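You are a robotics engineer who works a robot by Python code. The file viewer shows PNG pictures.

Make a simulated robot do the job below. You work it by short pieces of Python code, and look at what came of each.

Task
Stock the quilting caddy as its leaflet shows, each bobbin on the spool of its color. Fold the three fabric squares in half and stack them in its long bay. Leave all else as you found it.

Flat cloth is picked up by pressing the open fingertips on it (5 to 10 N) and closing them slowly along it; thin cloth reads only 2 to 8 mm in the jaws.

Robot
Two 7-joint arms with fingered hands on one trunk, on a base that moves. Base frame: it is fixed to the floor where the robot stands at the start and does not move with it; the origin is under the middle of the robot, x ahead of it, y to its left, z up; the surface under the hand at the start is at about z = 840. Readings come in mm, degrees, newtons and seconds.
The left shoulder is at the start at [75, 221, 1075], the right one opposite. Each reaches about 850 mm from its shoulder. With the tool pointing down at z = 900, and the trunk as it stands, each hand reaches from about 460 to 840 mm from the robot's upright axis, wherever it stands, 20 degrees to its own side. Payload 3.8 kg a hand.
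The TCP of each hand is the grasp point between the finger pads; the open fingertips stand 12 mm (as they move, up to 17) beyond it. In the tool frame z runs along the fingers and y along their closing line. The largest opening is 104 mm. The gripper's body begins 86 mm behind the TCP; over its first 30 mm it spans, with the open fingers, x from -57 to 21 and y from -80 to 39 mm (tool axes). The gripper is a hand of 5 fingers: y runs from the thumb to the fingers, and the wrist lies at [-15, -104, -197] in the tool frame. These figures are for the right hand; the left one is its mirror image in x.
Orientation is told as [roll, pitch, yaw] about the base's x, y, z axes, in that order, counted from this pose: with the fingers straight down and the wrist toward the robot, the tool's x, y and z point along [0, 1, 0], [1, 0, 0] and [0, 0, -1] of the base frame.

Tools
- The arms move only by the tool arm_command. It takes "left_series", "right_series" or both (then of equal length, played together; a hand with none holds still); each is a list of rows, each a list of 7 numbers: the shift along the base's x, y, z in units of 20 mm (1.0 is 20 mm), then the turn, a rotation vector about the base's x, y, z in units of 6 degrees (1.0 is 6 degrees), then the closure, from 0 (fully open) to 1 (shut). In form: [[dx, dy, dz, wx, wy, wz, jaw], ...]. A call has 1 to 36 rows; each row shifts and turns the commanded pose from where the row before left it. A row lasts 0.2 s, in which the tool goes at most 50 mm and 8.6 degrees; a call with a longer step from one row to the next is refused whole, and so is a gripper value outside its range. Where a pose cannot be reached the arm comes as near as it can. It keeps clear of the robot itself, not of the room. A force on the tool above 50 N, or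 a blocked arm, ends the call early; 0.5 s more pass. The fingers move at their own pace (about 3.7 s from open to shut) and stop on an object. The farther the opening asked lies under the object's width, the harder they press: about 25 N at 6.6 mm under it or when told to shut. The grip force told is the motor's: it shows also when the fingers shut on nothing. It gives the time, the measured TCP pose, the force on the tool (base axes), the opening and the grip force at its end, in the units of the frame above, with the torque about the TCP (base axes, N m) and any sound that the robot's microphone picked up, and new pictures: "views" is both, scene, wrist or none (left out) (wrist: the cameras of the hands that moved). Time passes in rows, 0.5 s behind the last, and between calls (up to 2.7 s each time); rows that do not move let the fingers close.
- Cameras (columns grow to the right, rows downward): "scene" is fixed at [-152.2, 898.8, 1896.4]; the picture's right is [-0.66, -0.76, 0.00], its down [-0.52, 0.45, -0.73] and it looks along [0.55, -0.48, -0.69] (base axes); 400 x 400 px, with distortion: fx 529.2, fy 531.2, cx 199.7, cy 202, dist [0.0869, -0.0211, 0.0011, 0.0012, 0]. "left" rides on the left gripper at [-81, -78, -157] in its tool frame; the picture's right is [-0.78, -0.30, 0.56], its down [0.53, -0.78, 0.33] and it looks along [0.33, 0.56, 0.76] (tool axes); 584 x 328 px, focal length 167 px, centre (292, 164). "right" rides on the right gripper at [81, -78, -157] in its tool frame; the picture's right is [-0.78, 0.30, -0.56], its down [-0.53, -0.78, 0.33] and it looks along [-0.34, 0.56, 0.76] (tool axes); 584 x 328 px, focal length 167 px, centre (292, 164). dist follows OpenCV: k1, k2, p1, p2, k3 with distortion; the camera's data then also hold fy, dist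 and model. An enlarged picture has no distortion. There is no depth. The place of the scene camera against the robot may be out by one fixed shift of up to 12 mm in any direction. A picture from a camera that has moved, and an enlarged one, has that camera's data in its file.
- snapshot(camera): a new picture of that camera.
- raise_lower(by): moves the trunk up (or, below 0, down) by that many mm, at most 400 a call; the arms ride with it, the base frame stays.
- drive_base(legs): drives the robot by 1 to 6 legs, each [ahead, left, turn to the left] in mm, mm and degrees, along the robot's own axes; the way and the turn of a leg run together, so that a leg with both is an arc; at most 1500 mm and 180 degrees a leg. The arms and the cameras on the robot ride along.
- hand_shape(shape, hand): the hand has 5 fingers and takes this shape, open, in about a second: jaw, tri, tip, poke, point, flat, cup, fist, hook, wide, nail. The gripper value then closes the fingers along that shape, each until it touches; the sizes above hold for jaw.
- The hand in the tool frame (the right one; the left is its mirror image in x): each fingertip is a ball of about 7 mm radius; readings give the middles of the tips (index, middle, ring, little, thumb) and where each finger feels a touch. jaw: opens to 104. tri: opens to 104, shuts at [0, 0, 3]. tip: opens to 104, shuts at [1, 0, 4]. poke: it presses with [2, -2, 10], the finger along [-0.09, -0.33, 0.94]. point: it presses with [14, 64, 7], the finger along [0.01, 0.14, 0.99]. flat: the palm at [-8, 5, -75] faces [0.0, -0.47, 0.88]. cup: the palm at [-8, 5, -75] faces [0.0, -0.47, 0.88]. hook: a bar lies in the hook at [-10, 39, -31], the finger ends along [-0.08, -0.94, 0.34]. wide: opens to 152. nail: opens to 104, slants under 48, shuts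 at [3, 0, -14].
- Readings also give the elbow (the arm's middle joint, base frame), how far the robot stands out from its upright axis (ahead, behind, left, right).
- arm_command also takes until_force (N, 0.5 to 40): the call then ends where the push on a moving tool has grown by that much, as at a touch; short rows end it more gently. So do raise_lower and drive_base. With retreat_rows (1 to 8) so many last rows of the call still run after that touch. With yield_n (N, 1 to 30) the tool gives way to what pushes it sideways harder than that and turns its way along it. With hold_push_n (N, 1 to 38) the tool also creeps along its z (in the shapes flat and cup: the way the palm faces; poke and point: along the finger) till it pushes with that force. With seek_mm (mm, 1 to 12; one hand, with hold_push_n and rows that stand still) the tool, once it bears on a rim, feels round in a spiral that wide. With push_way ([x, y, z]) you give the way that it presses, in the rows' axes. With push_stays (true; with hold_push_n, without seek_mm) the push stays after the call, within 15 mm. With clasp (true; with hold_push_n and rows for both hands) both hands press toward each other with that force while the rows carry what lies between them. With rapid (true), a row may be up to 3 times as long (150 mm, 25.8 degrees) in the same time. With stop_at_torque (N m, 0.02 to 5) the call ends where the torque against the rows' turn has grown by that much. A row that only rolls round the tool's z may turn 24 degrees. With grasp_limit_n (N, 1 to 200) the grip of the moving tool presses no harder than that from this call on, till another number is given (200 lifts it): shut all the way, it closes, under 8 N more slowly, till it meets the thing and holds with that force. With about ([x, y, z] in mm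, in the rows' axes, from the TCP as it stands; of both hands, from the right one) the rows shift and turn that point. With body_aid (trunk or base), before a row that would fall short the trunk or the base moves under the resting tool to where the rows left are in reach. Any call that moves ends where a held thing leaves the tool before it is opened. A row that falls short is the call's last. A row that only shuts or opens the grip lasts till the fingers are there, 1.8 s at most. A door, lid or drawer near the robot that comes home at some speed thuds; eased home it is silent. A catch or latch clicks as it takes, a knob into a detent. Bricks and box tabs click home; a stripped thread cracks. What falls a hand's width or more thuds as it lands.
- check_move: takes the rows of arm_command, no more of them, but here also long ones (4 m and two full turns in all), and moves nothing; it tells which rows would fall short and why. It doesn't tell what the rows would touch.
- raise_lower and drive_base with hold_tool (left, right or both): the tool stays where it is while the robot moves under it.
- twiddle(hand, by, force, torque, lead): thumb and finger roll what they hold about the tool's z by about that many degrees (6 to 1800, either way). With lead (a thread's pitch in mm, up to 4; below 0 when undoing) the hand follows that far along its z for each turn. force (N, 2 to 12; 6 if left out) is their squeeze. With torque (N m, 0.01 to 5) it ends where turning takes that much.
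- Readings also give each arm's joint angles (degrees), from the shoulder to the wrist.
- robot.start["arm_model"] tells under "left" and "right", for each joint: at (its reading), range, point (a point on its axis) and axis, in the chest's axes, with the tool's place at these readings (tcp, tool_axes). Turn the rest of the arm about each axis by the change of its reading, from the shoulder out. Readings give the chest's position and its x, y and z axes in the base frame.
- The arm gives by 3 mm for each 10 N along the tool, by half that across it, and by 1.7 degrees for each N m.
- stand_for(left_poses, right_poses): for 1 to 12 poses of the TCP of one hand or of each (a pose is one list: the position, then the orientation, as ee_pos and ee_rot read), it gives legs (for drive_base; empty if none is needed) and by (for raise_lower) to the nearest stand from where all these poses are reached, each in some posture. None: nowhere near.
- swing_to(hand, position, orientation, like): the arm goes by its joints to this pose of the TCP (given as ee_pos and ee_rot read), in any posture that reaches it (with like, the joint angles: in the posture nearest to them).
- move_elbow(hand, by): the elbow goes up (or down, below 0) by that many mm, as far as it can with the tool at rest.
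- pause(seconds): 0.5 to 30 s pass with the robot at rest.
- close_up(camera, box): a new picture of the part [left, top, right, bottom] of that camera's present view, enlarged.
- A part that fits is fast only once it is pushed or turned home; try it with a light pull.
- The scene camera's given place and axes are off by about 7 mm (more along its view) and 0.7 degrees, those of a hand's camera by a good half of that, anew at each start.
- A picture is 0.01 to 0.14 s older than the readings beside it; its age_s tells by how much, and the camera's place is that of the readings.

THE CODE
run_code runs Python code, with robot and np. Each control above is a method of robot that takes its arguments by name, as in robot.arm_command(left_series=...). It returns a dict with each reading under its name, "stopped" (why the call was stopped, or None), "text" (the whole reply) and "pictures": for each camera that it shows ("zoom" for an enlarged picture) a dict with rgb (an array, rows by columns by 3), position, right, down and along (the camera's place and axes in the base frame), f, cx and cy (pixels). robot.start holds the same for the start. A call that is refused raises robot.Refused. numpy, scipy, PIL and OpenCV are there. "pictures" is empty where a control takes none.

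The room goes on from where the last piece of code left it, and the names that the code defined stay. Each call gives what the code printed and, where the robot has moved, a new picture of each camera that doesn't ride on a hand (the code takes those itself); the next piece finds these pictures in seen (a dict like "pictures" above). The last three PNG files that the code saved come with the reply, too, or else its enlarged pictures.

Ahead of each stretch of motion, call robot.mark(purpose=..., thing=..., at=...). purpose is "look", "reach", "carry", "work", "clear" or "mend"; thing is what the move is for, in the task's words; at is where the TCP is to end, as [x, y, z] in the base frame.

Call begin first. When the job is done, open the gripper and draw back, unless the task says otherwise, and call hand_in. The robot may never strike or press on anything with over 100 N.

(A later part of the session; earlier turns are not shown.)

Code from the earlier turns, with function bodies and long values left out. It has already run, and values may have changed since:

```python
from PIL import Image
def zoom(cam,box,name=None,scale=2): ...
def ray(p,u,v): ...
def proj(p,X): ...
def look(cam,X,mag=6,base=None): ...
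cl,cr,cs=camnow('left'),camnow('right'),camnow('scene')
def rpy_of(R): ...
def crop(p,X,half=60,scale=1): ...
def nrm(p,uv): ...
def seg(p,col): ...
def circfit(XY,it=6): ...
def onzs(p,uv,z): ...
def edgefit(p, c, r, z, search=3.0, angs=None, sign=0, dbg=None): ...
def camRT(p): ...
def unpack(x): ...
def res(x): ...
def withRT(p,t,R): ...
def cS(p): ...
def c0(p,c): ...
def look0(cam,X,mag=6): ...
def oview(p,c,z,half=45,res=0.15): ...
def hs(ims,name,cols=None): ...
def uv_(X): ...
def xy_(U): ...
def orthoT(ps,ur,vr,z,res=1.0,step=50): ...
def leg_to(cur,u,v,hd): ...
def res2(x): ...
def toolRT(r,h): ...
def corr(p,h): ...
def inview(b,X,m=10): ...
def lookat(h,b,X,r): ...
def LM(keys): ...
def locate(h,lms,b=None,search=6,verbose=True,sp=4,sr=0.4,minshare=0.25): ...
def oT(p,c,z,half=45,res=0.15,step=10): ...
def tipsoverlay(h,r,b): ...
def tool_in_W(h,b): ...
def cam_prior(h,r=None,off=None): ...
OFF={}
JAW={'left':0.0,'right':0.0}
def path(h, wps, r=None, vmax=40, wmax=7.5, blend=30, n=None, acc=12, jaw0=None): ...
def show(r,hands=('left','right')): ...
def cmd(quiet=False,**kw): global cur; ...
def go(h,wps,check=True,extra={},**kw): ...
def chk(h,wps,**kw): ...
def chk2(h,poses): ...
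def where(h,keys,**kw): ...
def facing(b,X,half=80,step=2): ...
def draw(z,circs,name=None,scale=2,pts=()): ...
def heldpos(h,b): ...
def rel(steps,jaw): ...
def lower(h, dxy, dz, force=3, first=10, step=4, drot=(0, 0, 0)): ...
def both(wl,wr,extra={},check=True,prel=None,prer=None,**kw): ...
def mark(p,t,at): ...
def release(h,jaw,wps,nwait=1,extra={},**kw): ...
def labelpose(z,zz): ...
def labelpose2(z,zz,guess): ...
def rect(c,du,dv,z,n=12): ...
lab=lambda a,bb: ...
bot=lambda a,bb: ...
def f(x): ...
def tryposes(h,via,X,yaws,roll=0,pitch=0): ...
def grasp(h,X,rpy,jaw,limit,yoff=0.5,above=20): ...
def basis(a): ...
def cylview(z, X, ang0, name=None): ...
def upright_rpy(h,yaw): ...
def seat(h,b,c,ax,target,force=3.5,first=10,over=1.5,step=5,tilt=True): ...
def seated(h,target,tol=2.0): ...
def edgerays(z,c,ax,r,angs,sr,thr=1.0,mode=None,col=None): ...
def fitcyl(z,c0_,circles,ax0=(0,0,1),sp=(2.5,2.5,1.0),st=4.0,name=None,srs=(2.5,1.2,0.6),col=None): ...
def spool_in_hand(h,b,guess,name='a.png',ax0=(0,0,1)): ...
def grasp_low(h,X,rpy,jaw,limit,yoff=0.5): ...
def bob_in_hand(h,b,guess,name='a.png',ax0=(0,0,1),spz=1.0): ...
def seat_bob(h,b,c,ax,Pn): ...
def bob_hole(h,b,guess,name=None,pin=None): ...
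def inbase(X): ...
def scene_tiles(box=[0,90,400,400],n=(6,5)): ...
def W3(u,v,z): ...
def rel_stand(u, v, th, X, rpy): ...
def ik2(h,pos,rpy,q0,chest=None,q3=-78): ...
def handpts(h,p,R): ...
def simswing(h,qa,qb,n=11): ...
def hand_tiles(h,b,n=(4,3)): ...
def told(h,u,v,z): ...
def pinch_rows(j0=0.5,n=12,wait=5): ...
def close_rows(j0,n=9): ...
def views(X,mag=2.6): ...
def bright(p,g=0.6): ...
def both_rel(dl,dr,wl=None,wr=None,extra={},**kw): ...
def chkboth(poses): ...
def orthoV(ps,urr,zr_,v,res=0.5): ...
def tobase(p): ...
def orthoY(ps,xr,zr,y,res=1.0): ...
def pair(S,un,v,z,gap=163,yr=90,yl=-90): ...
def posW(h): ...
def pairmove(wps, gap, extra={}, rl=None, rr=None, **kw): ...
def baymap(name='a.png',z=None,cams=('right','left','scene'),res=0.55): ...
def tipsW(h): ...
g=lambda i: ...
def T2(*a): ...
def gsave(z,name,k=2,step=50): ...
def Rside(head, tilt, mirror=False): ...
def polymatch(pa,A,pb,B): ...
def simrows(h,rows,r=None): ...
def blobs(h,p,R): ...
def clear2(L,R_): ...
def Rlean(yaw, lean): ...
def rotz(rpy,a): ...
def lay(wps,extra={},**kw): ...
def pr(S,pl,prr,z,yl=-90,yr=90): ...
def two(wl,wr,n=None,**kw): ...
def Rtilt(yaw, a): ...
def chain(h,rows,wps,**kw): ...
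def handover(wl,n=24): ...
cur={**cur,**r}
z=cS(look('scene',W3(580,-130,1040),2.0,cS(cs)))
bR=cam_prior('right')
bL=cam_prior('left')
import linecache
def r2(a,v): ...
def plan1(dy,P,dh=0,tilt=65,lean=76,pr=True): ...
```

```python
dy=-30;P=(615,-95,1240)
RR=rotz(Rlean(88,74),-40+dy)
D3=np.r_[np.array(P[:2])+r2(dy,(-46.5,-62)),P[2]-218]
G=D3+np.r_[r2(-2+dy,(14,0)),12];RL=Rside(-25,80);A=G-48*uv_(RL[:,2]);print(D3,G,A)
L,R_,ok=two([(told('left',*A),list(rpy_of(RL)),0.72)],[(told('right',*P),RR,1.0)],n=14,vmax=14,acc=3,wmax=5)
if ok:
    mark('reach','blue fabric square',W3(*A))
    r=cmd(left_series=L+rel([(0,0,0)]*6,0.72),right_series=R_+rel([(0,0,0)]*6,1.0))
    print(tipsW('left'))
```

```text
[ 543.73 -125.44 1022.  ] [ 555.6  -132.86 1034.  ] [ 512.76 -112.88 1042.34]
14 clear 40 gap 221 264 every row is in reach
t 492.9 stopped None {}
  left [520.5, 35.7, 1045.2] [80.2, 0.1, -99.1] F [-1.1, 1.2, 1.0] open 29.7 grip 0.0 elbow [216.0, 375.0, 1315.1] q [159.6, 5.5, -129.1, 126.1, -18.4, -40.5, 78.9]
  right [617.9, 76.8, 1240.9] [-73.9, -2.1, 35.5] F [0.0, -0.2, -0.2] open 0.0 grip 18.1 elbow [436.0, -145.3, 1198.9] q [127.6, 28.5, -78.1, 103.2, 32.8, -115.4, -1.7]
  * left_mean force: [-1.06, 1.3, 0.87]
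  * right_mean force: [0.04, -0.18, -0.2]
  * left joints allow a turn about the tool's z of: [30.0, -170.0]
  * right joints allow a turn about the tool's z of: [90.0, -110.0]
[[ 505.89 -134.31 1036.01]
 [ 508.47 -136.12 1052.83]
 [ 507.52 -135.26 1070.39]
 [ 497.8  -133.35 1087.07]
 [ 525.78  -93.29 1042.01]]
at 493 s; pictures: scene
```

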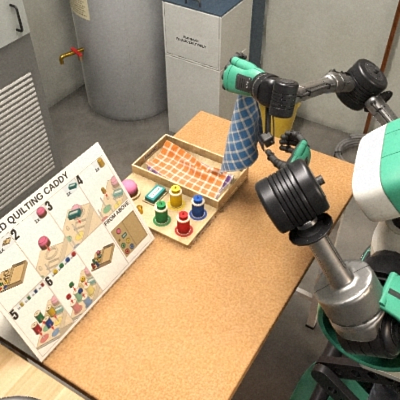

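```python
bR=cam_prior('right');bL=cam_prior('left')
X=W3(545,-125,1030)
zr=lookat('right',bR,X,60);zl=lookat('left',bL,X,60);zs=cS(look('scene',X,5,cS(cs)))
gsave(zr,'a.png');gsave(zl,'b.png');gsave(zs,'c.png')
print(uv_(np.array(bR['position'])),uv_(np.array(bL['position'])))
for z_ in (zr,zl,zs): print(proj(z_,W3(*D3))*2, [(proj(z_,W3(*t))*2).round() for t in tipsW('left')[[0,1,4]]])
```

```text
[ 482.95   41.07 1204.41] [386.83  32.08 987.73]
[ -8.89 296.9 ] [array([-232.,  512.]), array([-83., 537.]), array([-184.,  284.])]
[624.01 276.44] [array([452., 144.]), array([377., 188.]), array([507., 405.])]
[405.1  423.09] [array([556., 410.]), array([557., 352.]), array([418., 451.])]
at 493 s; pictures: a.png, b.png, c.png
```

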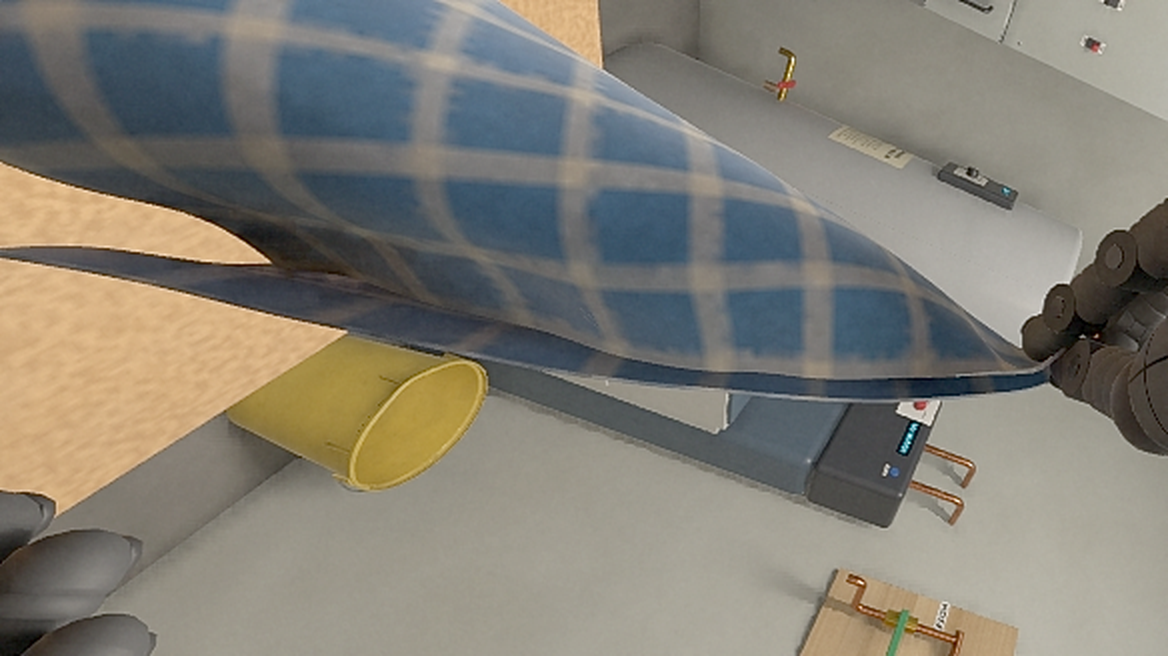

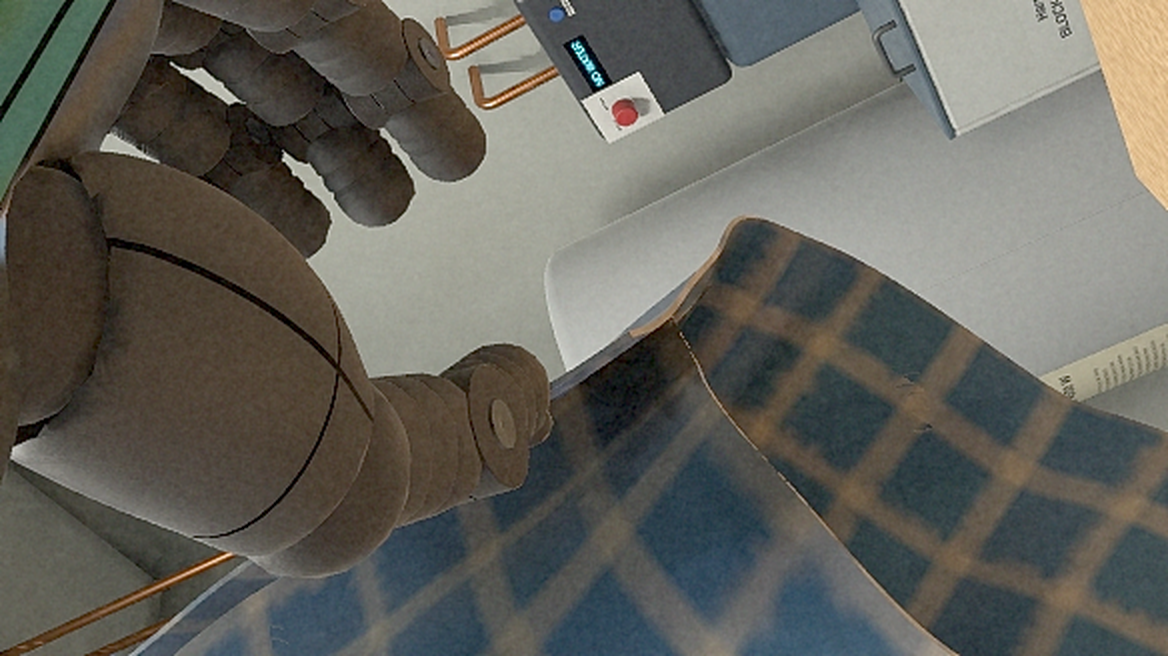

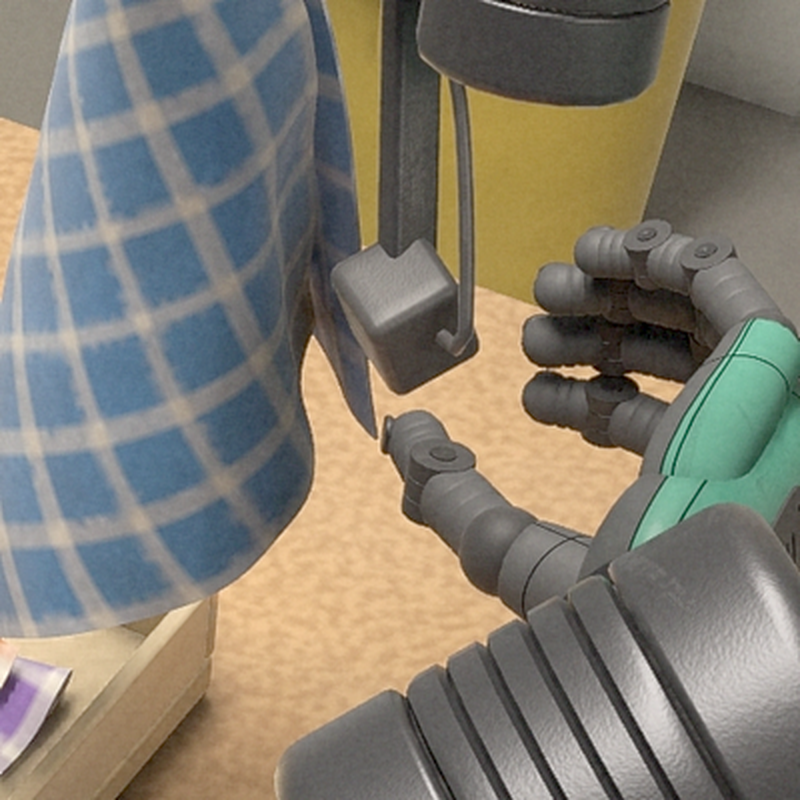

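```python
T2((zl,632,335),(zs,376,438))
zr2=lookat('right',bR,W3(535,-120,1020),55)
uvp=proj(bR,W3(535,-120,1030));print(uvp)
zr2=withRT(zoom('right',[0,60,220,184]),*camRT(bR));gsave(zr2,'a.png')
print([(proj(zr2,W3(*t))*2).round() for t in tipsW('left')])
polymatch(zs,[(376,438),(352,408),(330,370),(312,325)],zl,[(632,335),(680,315),(710,270),(738,220),(790,228),(860,265)])
print('held edge');polymatch(zs,[(372,400),(368,370),(358,230),(348,120)],zl,[(632,335),(560,385),(400,480),(245,565),(135,650)])
```

```text
[ 546.17 -113.75 1024.14] ([0.36953271992394643, 0.36953271992408354],)
[-14.07 182.42]
[array([-332.,  916.]), array([-119.,  952.]), array([  26., 1005.]), array([  49., 1132.]), array([-262.,  590.])]
(376, 438) [640. 332.] [ 546.9 -114.8 1022.9] 0.0
(352, 408) [712. 267.] [ 565.1 -139.  1009. ] 0.0
(330, 370) [691. 299.] [ 573.7 -141.7 1016.6] 0.0
(312, 325) [750. 222.] [ 595.6 -176.2 1000.4] 0.0
held edge
(372, 400) [586. 367.] [ 549.  -114.5 1034.8] 0.0
(368, 370) [549. 392.] [ 551.2 -114.9 1043.5] 0.0
(358, 230) [378. 492.] [ 558.6 -116.4 1084.4] 0.0
(348, 120) [276. 548.] [ 566.1 -120.6 1113. ] 0.0
at 493 s; pictures: a.png
```

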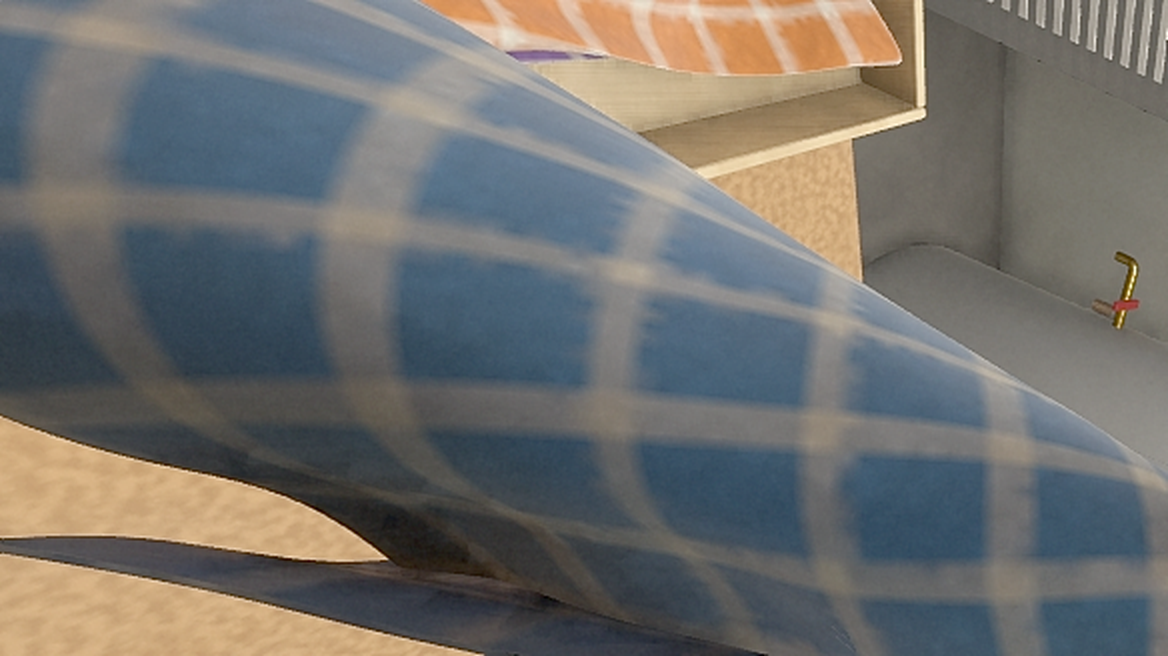

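```python
print('bottom');polymatch(zr,[(0,247),(60,247),(160,256),(270,266)],zl,[(632,335),(680,315),(710,270),(738,220),(790,228),(860,265)])
print('bottom S');polymatch(zr,[(0,247),(60,247),(160,256),(270,266)],zs,[(376,438),(352,408),(330,370),(312,325),(300,290)])
print('held');polymatch(zr,[(0,258),(100,275),(200,297),(340,330),(500,365)],zl,[(632,335),(560,385),(400,480),(245,565),(135,650)])
print('lobe');polymatch(zr,[(0,162),(100,192),(190,212),(240,238),(275,266)],zl,[(676,320),(700,375),(790,490),(870,590),(950,655),(1100,750)])
print('lobe S');polymatch(zs,[(300,400),(312,470),(280,535),(230,580)],zl,[(676,320),(700,375),(790,490),(870,590),(950,655),(1100,750)])
```

```text
bottom
(0, 247) [760. 223.] [ 558.4 -137.5  996.5] 0.0
(60, 247) [670. 319.] [ 556.5 -123.4 1018.8] 0.0
(160, 256) [700. 285.] [ 570.6 -141.1 1013.4] 0.0
(270, 266) [654. 326.] [ 580.2 -145.2 1027. ] 0.0
bottom S
(0, 247) [370. 431.] [ 546.5 -109.5 1029.1] 0.0
(60, 247) [358. 416.] [ 553.6 -116.9 1026.1] 0.0
(160, 256) [338. 384.] [ 570.6 -140.9 1013.5] 0.0
(270, 266) [313. 328.] [ 587.8 -159.8 1013.1] 0.0
held
(0, 258) [625. 340.] [ 546.7 -114.4 1026. ] 0.0
(100, 275) [564. 382.] [ 549.9 -114.2 1039.8] 0.0
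(200, 297) [498. 422.] [ 552.8 -114.8 1055. ] 0.0
(340, 330) [396. 482.] [ 556.5 -115.  1079.1] 0.0
(500, 365) [292. 539.] [ 563.2 -118.5 1107.2] 0.0
lobe
(0, 162) [722. 403.] [ 559.  -103.4 1015.5] 0.1
(100, 192) [707. 384.] [ 566.6 -114.8 1018.2] 0.0
(190, 212) [698. 371.] [ 575.9 -126.1 1020.6] 0.0
(240, 238) [686. 343.] [ 580.7 -137.9 1021.8] 0.0
(275, 266) [676. 320.] [ 583.7 -148.8 1023.2] 1.1
lobe S
(300, 400) [701. 376.] [ 572.9 -122.1 1019.9] 0.0
(312, 470) [724. 406.] [ 558.9 -102.8 1015.4] 0.1
(280, 535) [793. 493.] [ 556.5  -81.1 1009.7] 0.1
(230, 580) [882. 599.] [ 561.9  -64.  1004.2] 0.0
at 493 s; pictures: none, as the robot has not moved
```

```python
RL=list(rpy_of(Rside(-31,80)))
mark('reach','blue fabric square',W3(551,-130,1034))
r=go('left',[(told('left',542,-118.5,1036),RL,0.8),(told('left',551,-130,1034),RL,0.8)],vmax=8,acc=3,blend=5)
print(tipsW('left'))
bR=cam_prior('right');bL=cam_prior('left')
X=W3(553,-125,1034)
zr=lookat('right',bR,W3(560,-125,1050),50);zl=lookat('left',bL,X,40);zs=cS(look('scene',X,6,cS(cs)))
gsave(zr,'a.png');gsave(zl,'b.png');gsave(zs,'c.png')
```

```text
t 495.1 stopped None {}
  left [561.3, 31.1, 1036.9] [80.2, 0.1, -104.8] F [-1.1, 1.4, 0.8] open 21.6 grip 0.0 elbow [259.9, 422.9, 1256.9] q [143.6, 12.4, -124.7, 115.9, -31.6, -28.7, 74.0]
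  * left joints allow a turn about the tool's z of: [50.0, -190.0]
[[ 543.25 -146.55 1027.44]
 [ 546.29 -147.72 1044.85]
 [ 545.47 -146.79 1061.49]
 [ 537.57 -143.7  1078.26]
 [ 562.03 -114.91 1034.34]]
at 495 s; pictures: scene, a.png, b.png, c.png
```

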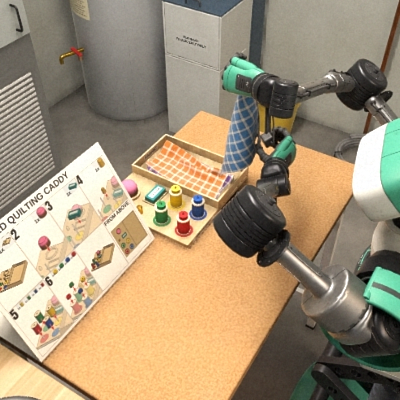

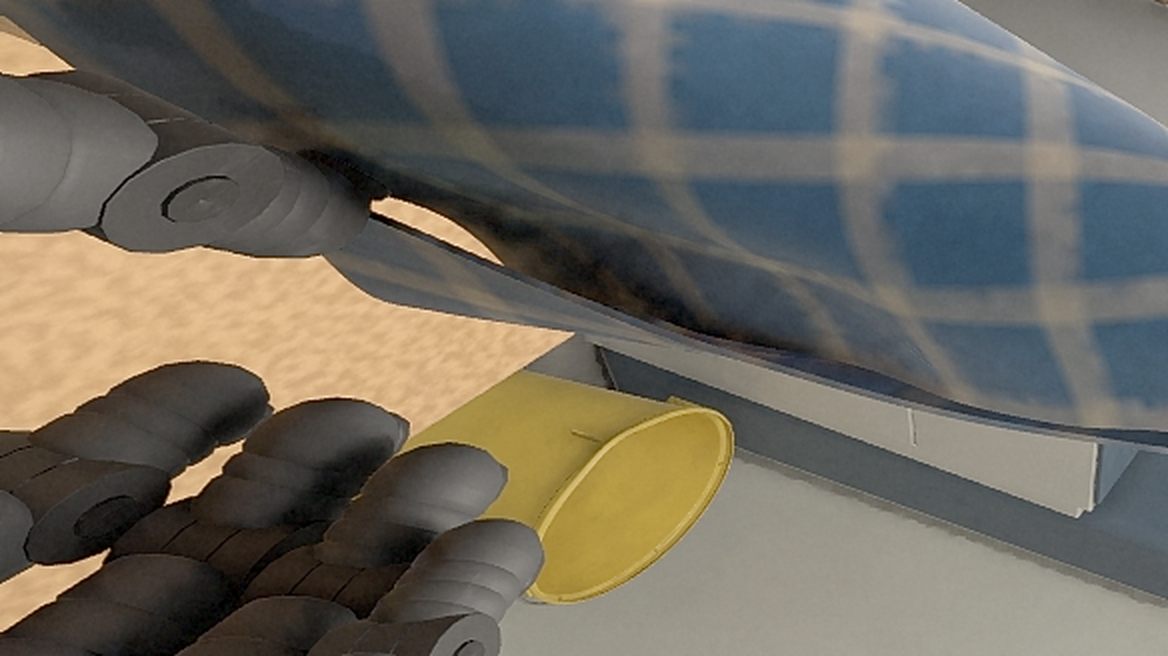

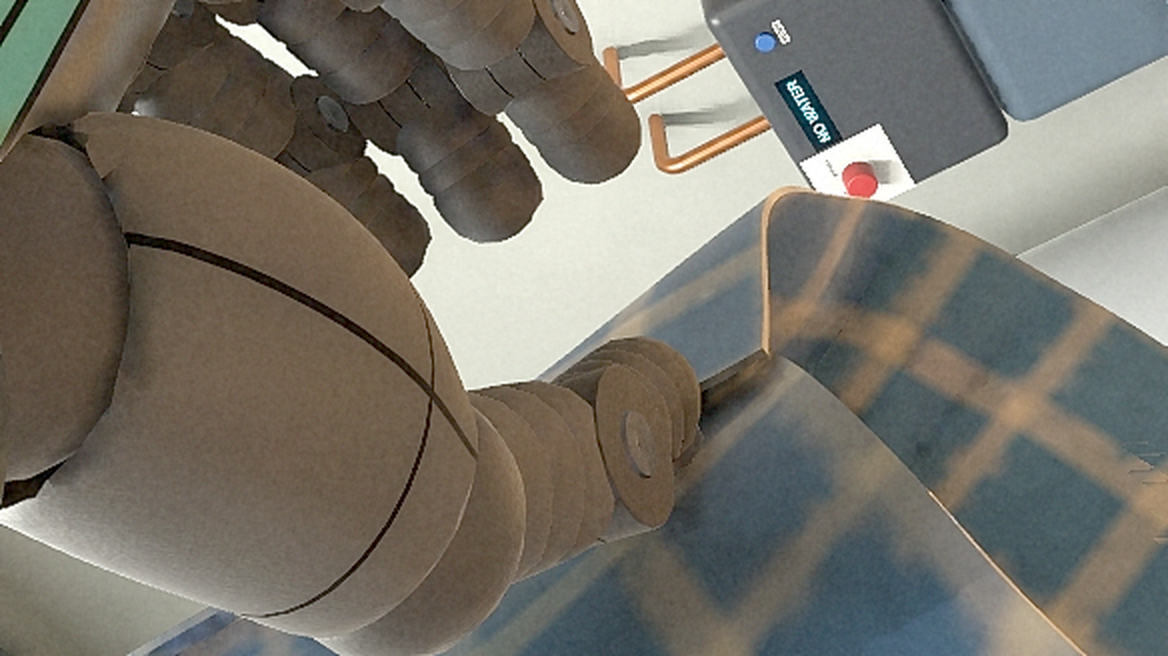

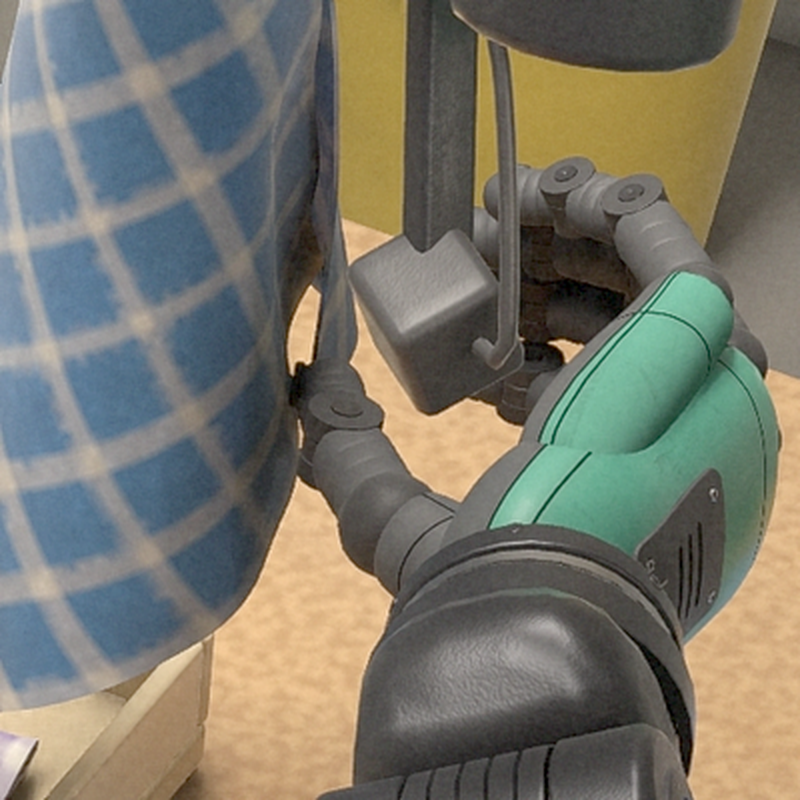

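```python
print('corner');polymatch(zl,[(768,352),(735,368),(702,385)],zr,[(200,140),(300,185),(372,213),(450,247),(540,285),(640,325),(800,370)])
print('edge R-S');polymatch(zr,[(375,214),(450,247),(540,285),(640,325)],zs,[(308,420),(314,355),(321,285),(322,200),(320,100),(320,0)])
print('bottom');polymatch(zl,[(767,300),(766,230),(775,195)],zr,[(250,190),(325,255),(352,283),(385,302),(480,320),(575,333)])
print('lobe');polymatch(zl,[(775,355),(830,395),(930,492),(1080,650)],zr,[(20,20),(100,80),(300,160),(385,197),(440,210),(480,238),(503,263)])
print('thumb');T2((zl,645,390),(zr,325,210))
print('index');T2((zl,585,130),(zr,220,400))
print(tipsW('left'))
```

```text
corner
(768, 352) [399. 225.] [ 583.7 -139.5 1023.2] 0.0
(735, 368) [420. 234.] [ 582.8 -138.3 1028.1] 0.0
(702, 385) [441. 243.] [ 582.  -137.1 1032.9] 0.0
edge R-S
(375, 214) [314. 351.] [ 568.9 -112.3 1046.6] 0.0
(450, 247) [318. 311.] [ 571.3 -118.  1052.8] 0.1
(540, 285) [321. 260.] [ 577.1 -129.8 1056.8] 0.0
(640, 325) [322. 192.] [ 586.5 -147.7 1060.1] 0.0
bottom
(767, 300) [309. 241.] [ 574.8 -138.6 1019.1] 0.0
(766, 230) [533. 327.] [ 595.  -179.3 1022.5] 0.0
(775, 195) [387. 302.] [ 580.2 -163.7 1015.1] 1.5
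lobe
(775, 355) [476. 235.] [ 591.8 -147.8 1024.8] 0.0
(830, 395) [252. 141.] [ 577.7 -120.6 1014.9] 0.0
(930, 492) [20. 20.] [ 570.4  -96.5 1006. ] 2.1
(1080, 650) [20. 20.] [ 576.9  -89.6 1001.8] 12.3
thumb
[ 568.85 -121.56 1034.39] ([2.56158220836753, 2.561582208367733],)
index
[ 549.   -150.55 1029.66] ([2.786617107345696, 2.7866171073456782],)
[[ 543.25 -146.55 1027.44]
 [ 546.29 -147.72 1044.85]
 [ 545.47 -146.79 1061.49]
 [ 537.57 -143.7  1078.26]
 [ 562.03 -114.91 1034.34]]
at 495 s; pictures: none, as the robot has not moved
```

```python
from PIL import ImageDraw
def over(z_,pts,name,r=7):
    im=Image.fromarray(g(z_['rgb'])).resize((z_['rgb'].shape[1]*2,z_['rgb'].shape[0]*2),Image.LANCZOS);d=ImageDraw.Draw(im)
    for p in pts:
        X_=W3(*p);c=proj(z_,X_)*2;rr=2*z_['f']*r/np.dot(X_-np.array(z_['position']),z_['along'])
        d.ellipse([c[0]-rr,c[1]-rr,c[0]+rr,c[1]+rr],outline=(255,0,0));print(c.round(),round(rr),end='; ')
    print();im.save(name)
tw=tipsW('left')
over(zr,tw,'a.png');over(zl,tw,'b.png');over(zs,tw,'c.png')
```

```text
[124. 424.] 47; [280. 456.] 45; [386. 496.] 45; [434. 568.] 47; [236. 219.] 48; 
[592. 125.] 54; [491. 194.] 52; [383. 247.] 52; [243. 274.] 52; [635. 410.] 59; 
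[482. 376.] 32; [480. 306.] 32; [488. 248.] 32; [522. 204.] 32; [344. 399.] 32;
at 495 s; pictures: a.png, b.png, c.png
```

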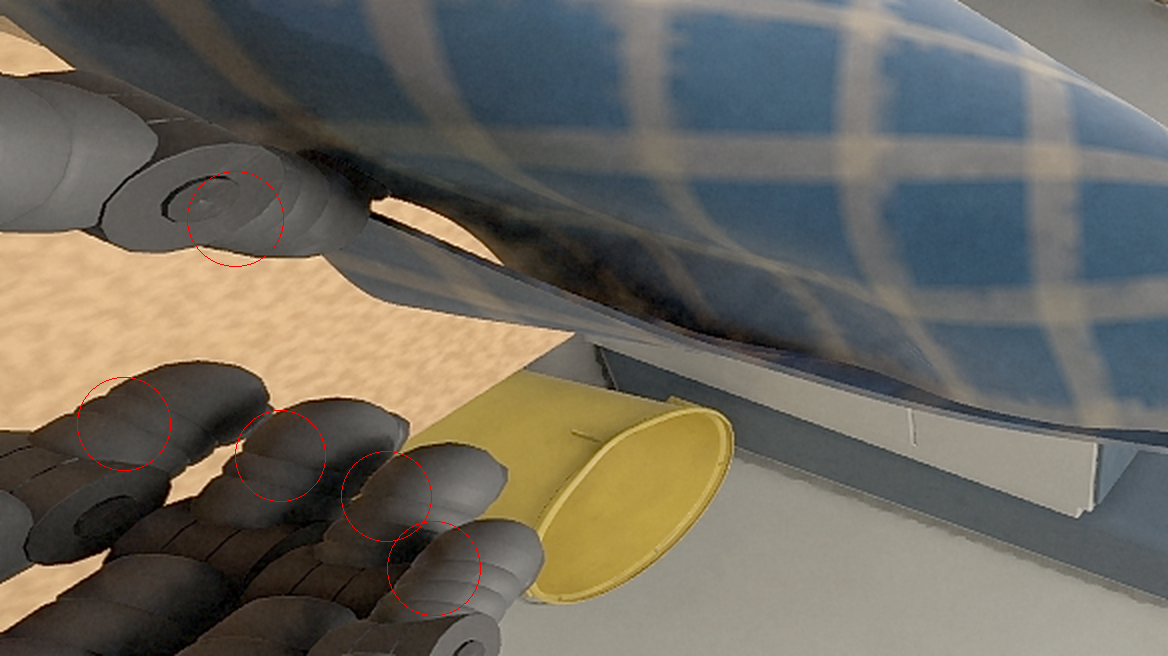

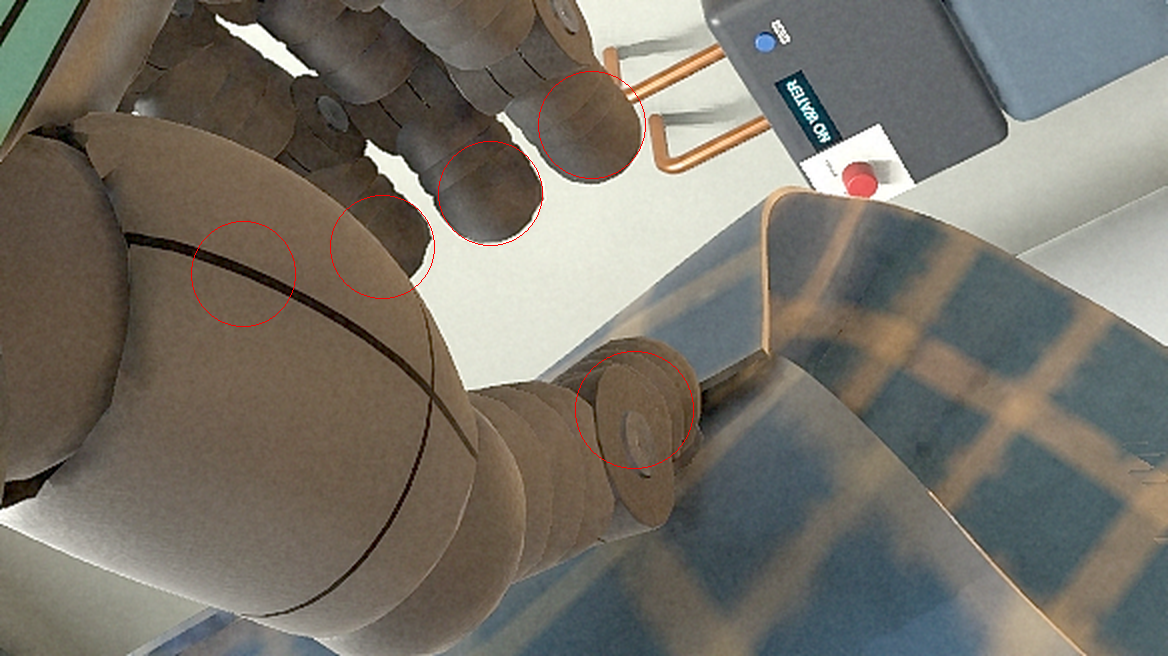

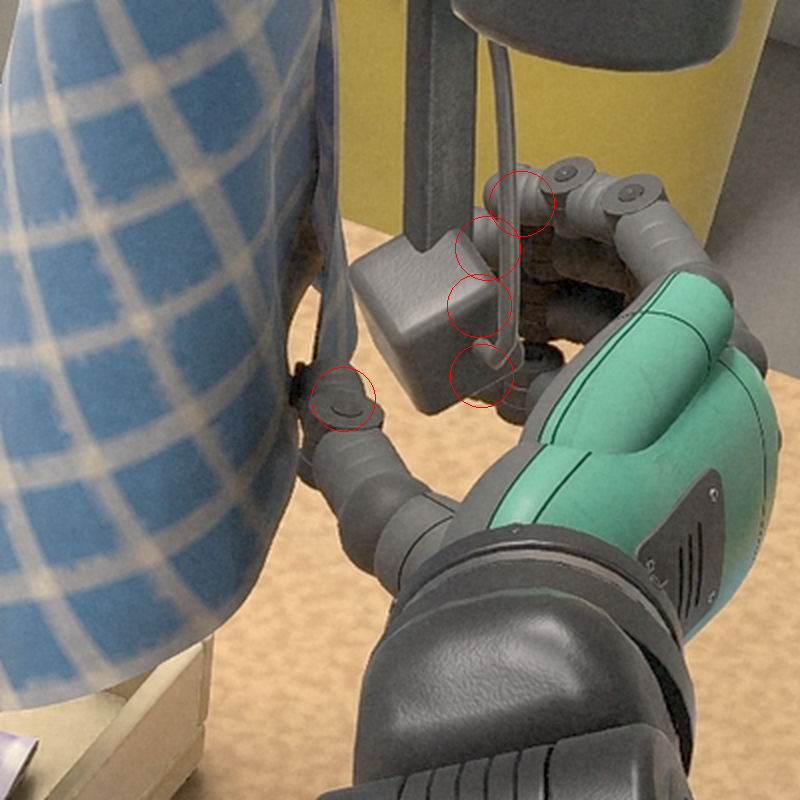

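```python
RL=list(rpy_of(Rside(-19,82)))
mark('mend','blue fabric square',W3(538,-125,1003))
r=go('left',[(told('left',532,-124,1024),list(rpy_of(Rside(-25,81))),0.8),(told('left',538,-125,1003),RL,0.8)],vmax=8,acc=3,blend=6)
r=robot.pause(seconds=2);cur={**cur,**r}
tw=tipsW('left');print(tw)
bR=cam_prior('right');bL=cam_prior('left')
X=W3(555,-120,1020)
def shiftcam(z_,d): return withRT(z_,np.array(z_['position'])+d,np.array([z_['right'],z_['down'],z_['along']]).T)
dR=-12.2*np.array(zr['right'])+2.5*np.array(zr['down']);print(uv_(dR))
bR=shiftcam(bR,dR)
zr=lookat('right',bR,W3(560,-125,1040),50);zl=lookat('left',bL,X,45);zs=cS(look('scene',X,6,cS(cs)))
over(zr,tw,'a.png');over(zl,tw,'b.png');over(zs,tw,'c.png')
```

```text
t 497.5 stopped None {}
  left [547.9, 31.2, 1005.9] [81.7, -0.3, -92.7] F [-1.0, 1.4, 0.8] open 21.6 grip 0.0 elbow [285.2, 408.1, 1232.0] q [136.8, 8.4, -120.6, 120.7, -7.6, -46.8, 49.8]
  * left joints allow a turn about the tool's z of: [40.0, -170.0]
[[ 534.44 -143.99  996.54]
 [ 537.27 -144.23 1014.02]
 [ 535.9  -143.25 1030.63]
 [ 527.14 -141.63 1047.18]
 [ 546.02 -109.02 1003.18]]
[ -3.34  -6.49 -10.09]
[-141.  407.] 51; [ 35. 442.] 50; [147. 489.] 49; [183. 577.] 52; [-135.  186.] 56; 
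[648.  27.] 49; [555.  90.] 47; [457. 138.] 47; [331. 162.] 47; [686. 286.] 54; 
[524. 457.] 31; [520. 391.] 31; [531. 336.] 32; [571. 293.] 32; [409. 501.] 32;
at 500 s; pictures: scene, a.png, b.png, c.png
```

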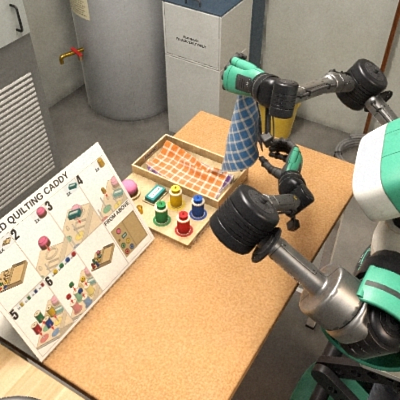

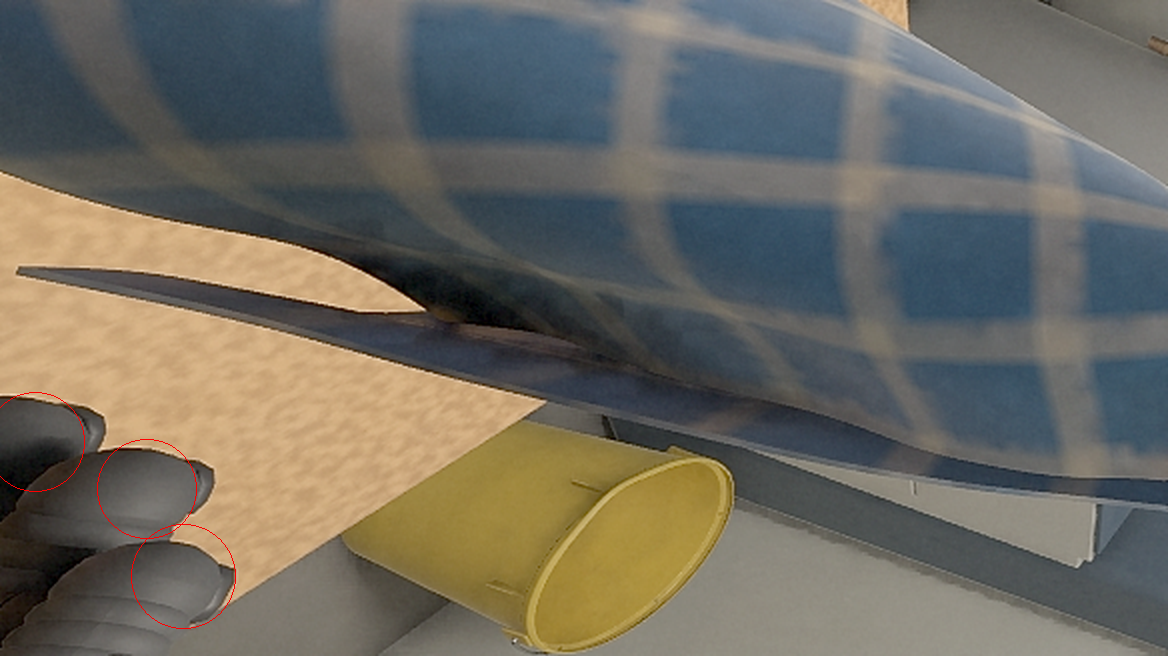

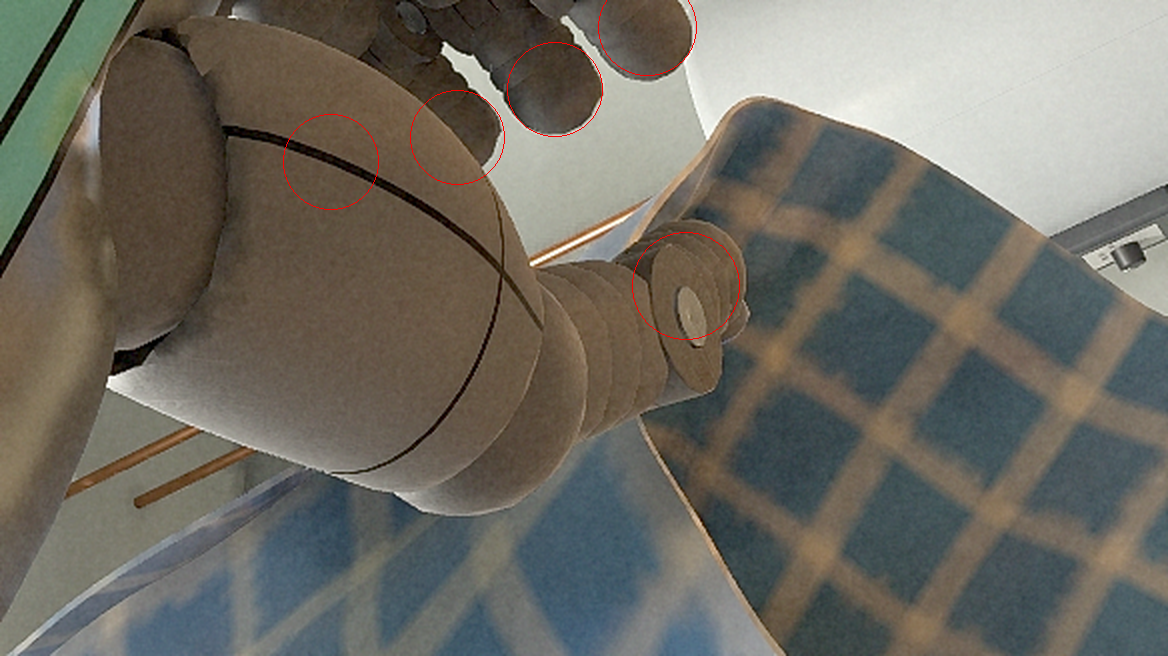

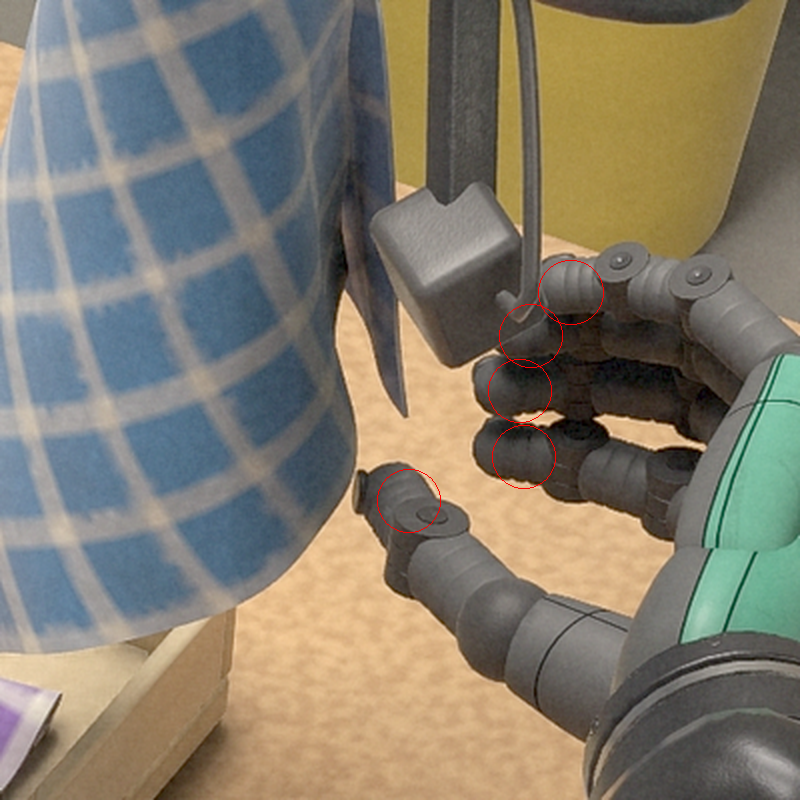

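```python
def fixcam(z_,X_,dpx):
    dep=np.dot(X_-np.array(z_['position']),z_['along']);s=dep/(2*z_['f'])
    return shiftcam(z_,-s*(dpx[0]*np.array(z_['right'])+dpx[1]*np.array(z_['down'])))
zs2=fixcam(zs,X,(-16,-7));zr2=fixcam(zr,X,(4,-6))
print('corner');T2((zr2,18,271),(zs2,406,417))
print('bottom');polymatch(zr2,[(120,268),(220,285),(360,312)],zs2,[(406,417),(385,385),(368,340),(348,290)])
print('bottom L');polymatch(zl,[(635,240),(655,205),(700,160),(725,120)],zr2,[(18,268),(120,268),(220,285),(360,312),(430,312),(560,335)])
print('held');polymatch(zr2,[(100,291),(200,317),(340,354),(545,403)],zs2,[(408,417),(404,370),(400,300),(396,190),(388,60)])
print('lobe');polymatch(zl,[(643,425),(690,505),(780,652)],zr2,[(-200,60),(-100,125),(0,175),(130,218),(270,238),(350,265),(440,318)])
print('lobeS');polymatch(zr2,[(0,175),(130,218),(270,238),(350,265)],zs2,[(270,585),(330,525),(356,470),(354,410),(337,350),(338,310),(348,285)])
```

```text
corner
[ 542.09 -106.19 1028.25] ([1.4327672128728897, 1.432767212872889],)
bottom
(120, 268) [399. 406.] [ 552.  -121.  1017.4] 0.0
(220, 285) [385. 385.] [ 566.4 -145.3 1000.8] 0.0
(360, 312) [365. 333.] [ 587.4 -178.9  985.1] 0.0
bottom L
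(635, 240) [ 62. 268.] [ 550.3 -123.2 1011.2] 0.0
(655, 205) [293. 299.] [ 566.3 -141.1 1013.9] 0.0
(700, 160) [296. 300.] [ 570.3 -148.9 1006.3] 0.0
(725, 120) [530. 330.] [ 596.1 -178.  1009. ] 0.0
held
(100, 291) [408. 417.] [ 556.1 -137.5 1001.2] 0.5
(200, 317) [406. 394.] [ 571.2 -168.7  980.6] 0.0
(340, 354) [401. 324.] [ 581.2 -185.2  985.9] 0.0
(545, 403) [396. 200.] [ 580.  -172.6 1030.1] 0.1
lobe
(643, 425) [-129.  106.] [ 546.6  -93.3 1012.7] 0.0
(690, 505) [-200.   60.] [ 547.3  -84.9 1010.3] 3.1
(780, 652) [-200.   60.] [ 550.6  -76.2 1009.2] 12.2
lobeS
(0, 175) [356. 471.] [ 557.5 -116.4  999.3] 1.3
(130, 218) [355. 452.] [ 574.3 -150.3  974.7] 0.0
(270, 238) [346. 381.] [ 572.  -136.2 1005.8] 0.0
(350, 265) [337. 350.] [ 584.9 -158.7  994.2] 0.1
at 500 s; pictures: none, as the robot has not moved
```

```python
def atz(z_,px,z):
    o,d=ray(z_,px[0]/2,px[1]/2);return uv_(o+d*(z-o[2])/d[2]).round(1)
print('R flap',[atz(zr2,p,z) for p,z in(((18,270),1024),((120,268),1019),((220,285),1015))])
print('S flap',[atz(zs2,p,z) for p,z in(((406,417),1024),((385,385),1019),((368,340),1015))])
print('R lobe',[atz(zr2,p,z) for p,z in(((0,175),1015.5),((130,218),1018),((270,238),1020),((350,265),1022))])
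print('S lobe',[atz(zs2,p,z) for p,z in(((356,470),1014),((354,410),1017),((337,350),1020))])
print('R held',[atz(zr2,p,z) for p,z in(((100,291),1035),((200,317),1049))])
print('L lobe',[atz(zl,p,z) for p,z in(((643,425),1013),((690,505),1010))])
```

```text
R flap [array([ 542.4, -110.2, 1024. ]), array([ 551.3, -119.6, 1019. ]), array([ 560. , -132.1, 1015. ])]
S flap [array([ 545.6, -110.6, 1024. ]), array([ 557.2, -124.1, 1019. ]), array([ 569.8, -141.2, 1015. ])]
R lobe [array([ 549.7, -104.1, 1015.5]), array([ 555.4, -113.8, 1018. ]), array([ 564.9, -123.3, 1020. ]), array([ 570.1, -131.8, 1022. ])]
S lobe [array([ 551.5,  -99.9, 1014. ]), array([ 560. , -114.9, 1017. ]), array([ 571.4, -128.5, 1020. ])]
R held [array([ 542.2, -107.5, 1035. ]), array([ 541.5, -103.6, 1049. ])]
L lobe [array([ 547.3,  -93.7, 1013. ]), array([ 550.5,  -83.4, 1010. ])]
at 500 s; pictures: none, as the robot has not moved
```

```python
mark('mend','blue fabric square',W3(548.5,-133.5,1034))
r=go('left',[(told('left',547.5,-132.5,1007),RL,0.8),(told('left',549,-133.5,1034),RL,0.8)],vmax=6,acc=2.5,blend=4)
tw=tipsW('left');print(tw)
bR=shiftcam(cam_prior('right'),dR);bL=cam_prior('left')
X=W3(553,-125,1034)
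zr=lookat('right',bR,W3(560,-125,1045),50);zl=lookat('left',bL,X,40);zs=cS(look('scene',X,6,cS(cs)))
gsave(zr,'a.png');gsave(zl,'b.png');gsave(zs,'c.png')
```

```text
t 501.8 stopped None {}
  left [561.3, 26.4, 1036.2] [82.0, 0.1, -92.7] F [-1.2, 1.2, 0.8] open 21.6 grip 0.1 elbow [284.1, 422.0, 1223.9] q [134.7, 11.3, -114.7, 118.0, -1.5, -41.9, 40.6]
  * left joints allow a turn about the tool's z of: [40.0, -160.0]
[[ 545.92 -152.29 1026.82]
 [ 548.62 -152.62 1044.32]
 [ 547.12 -151.71 1060.92]
 [ 538.25 -150.18 1077.42]
 [ 557.44 -117.35 1033.72]]
at 502 s; pictures: scene, a.png, b.png, c.png
```

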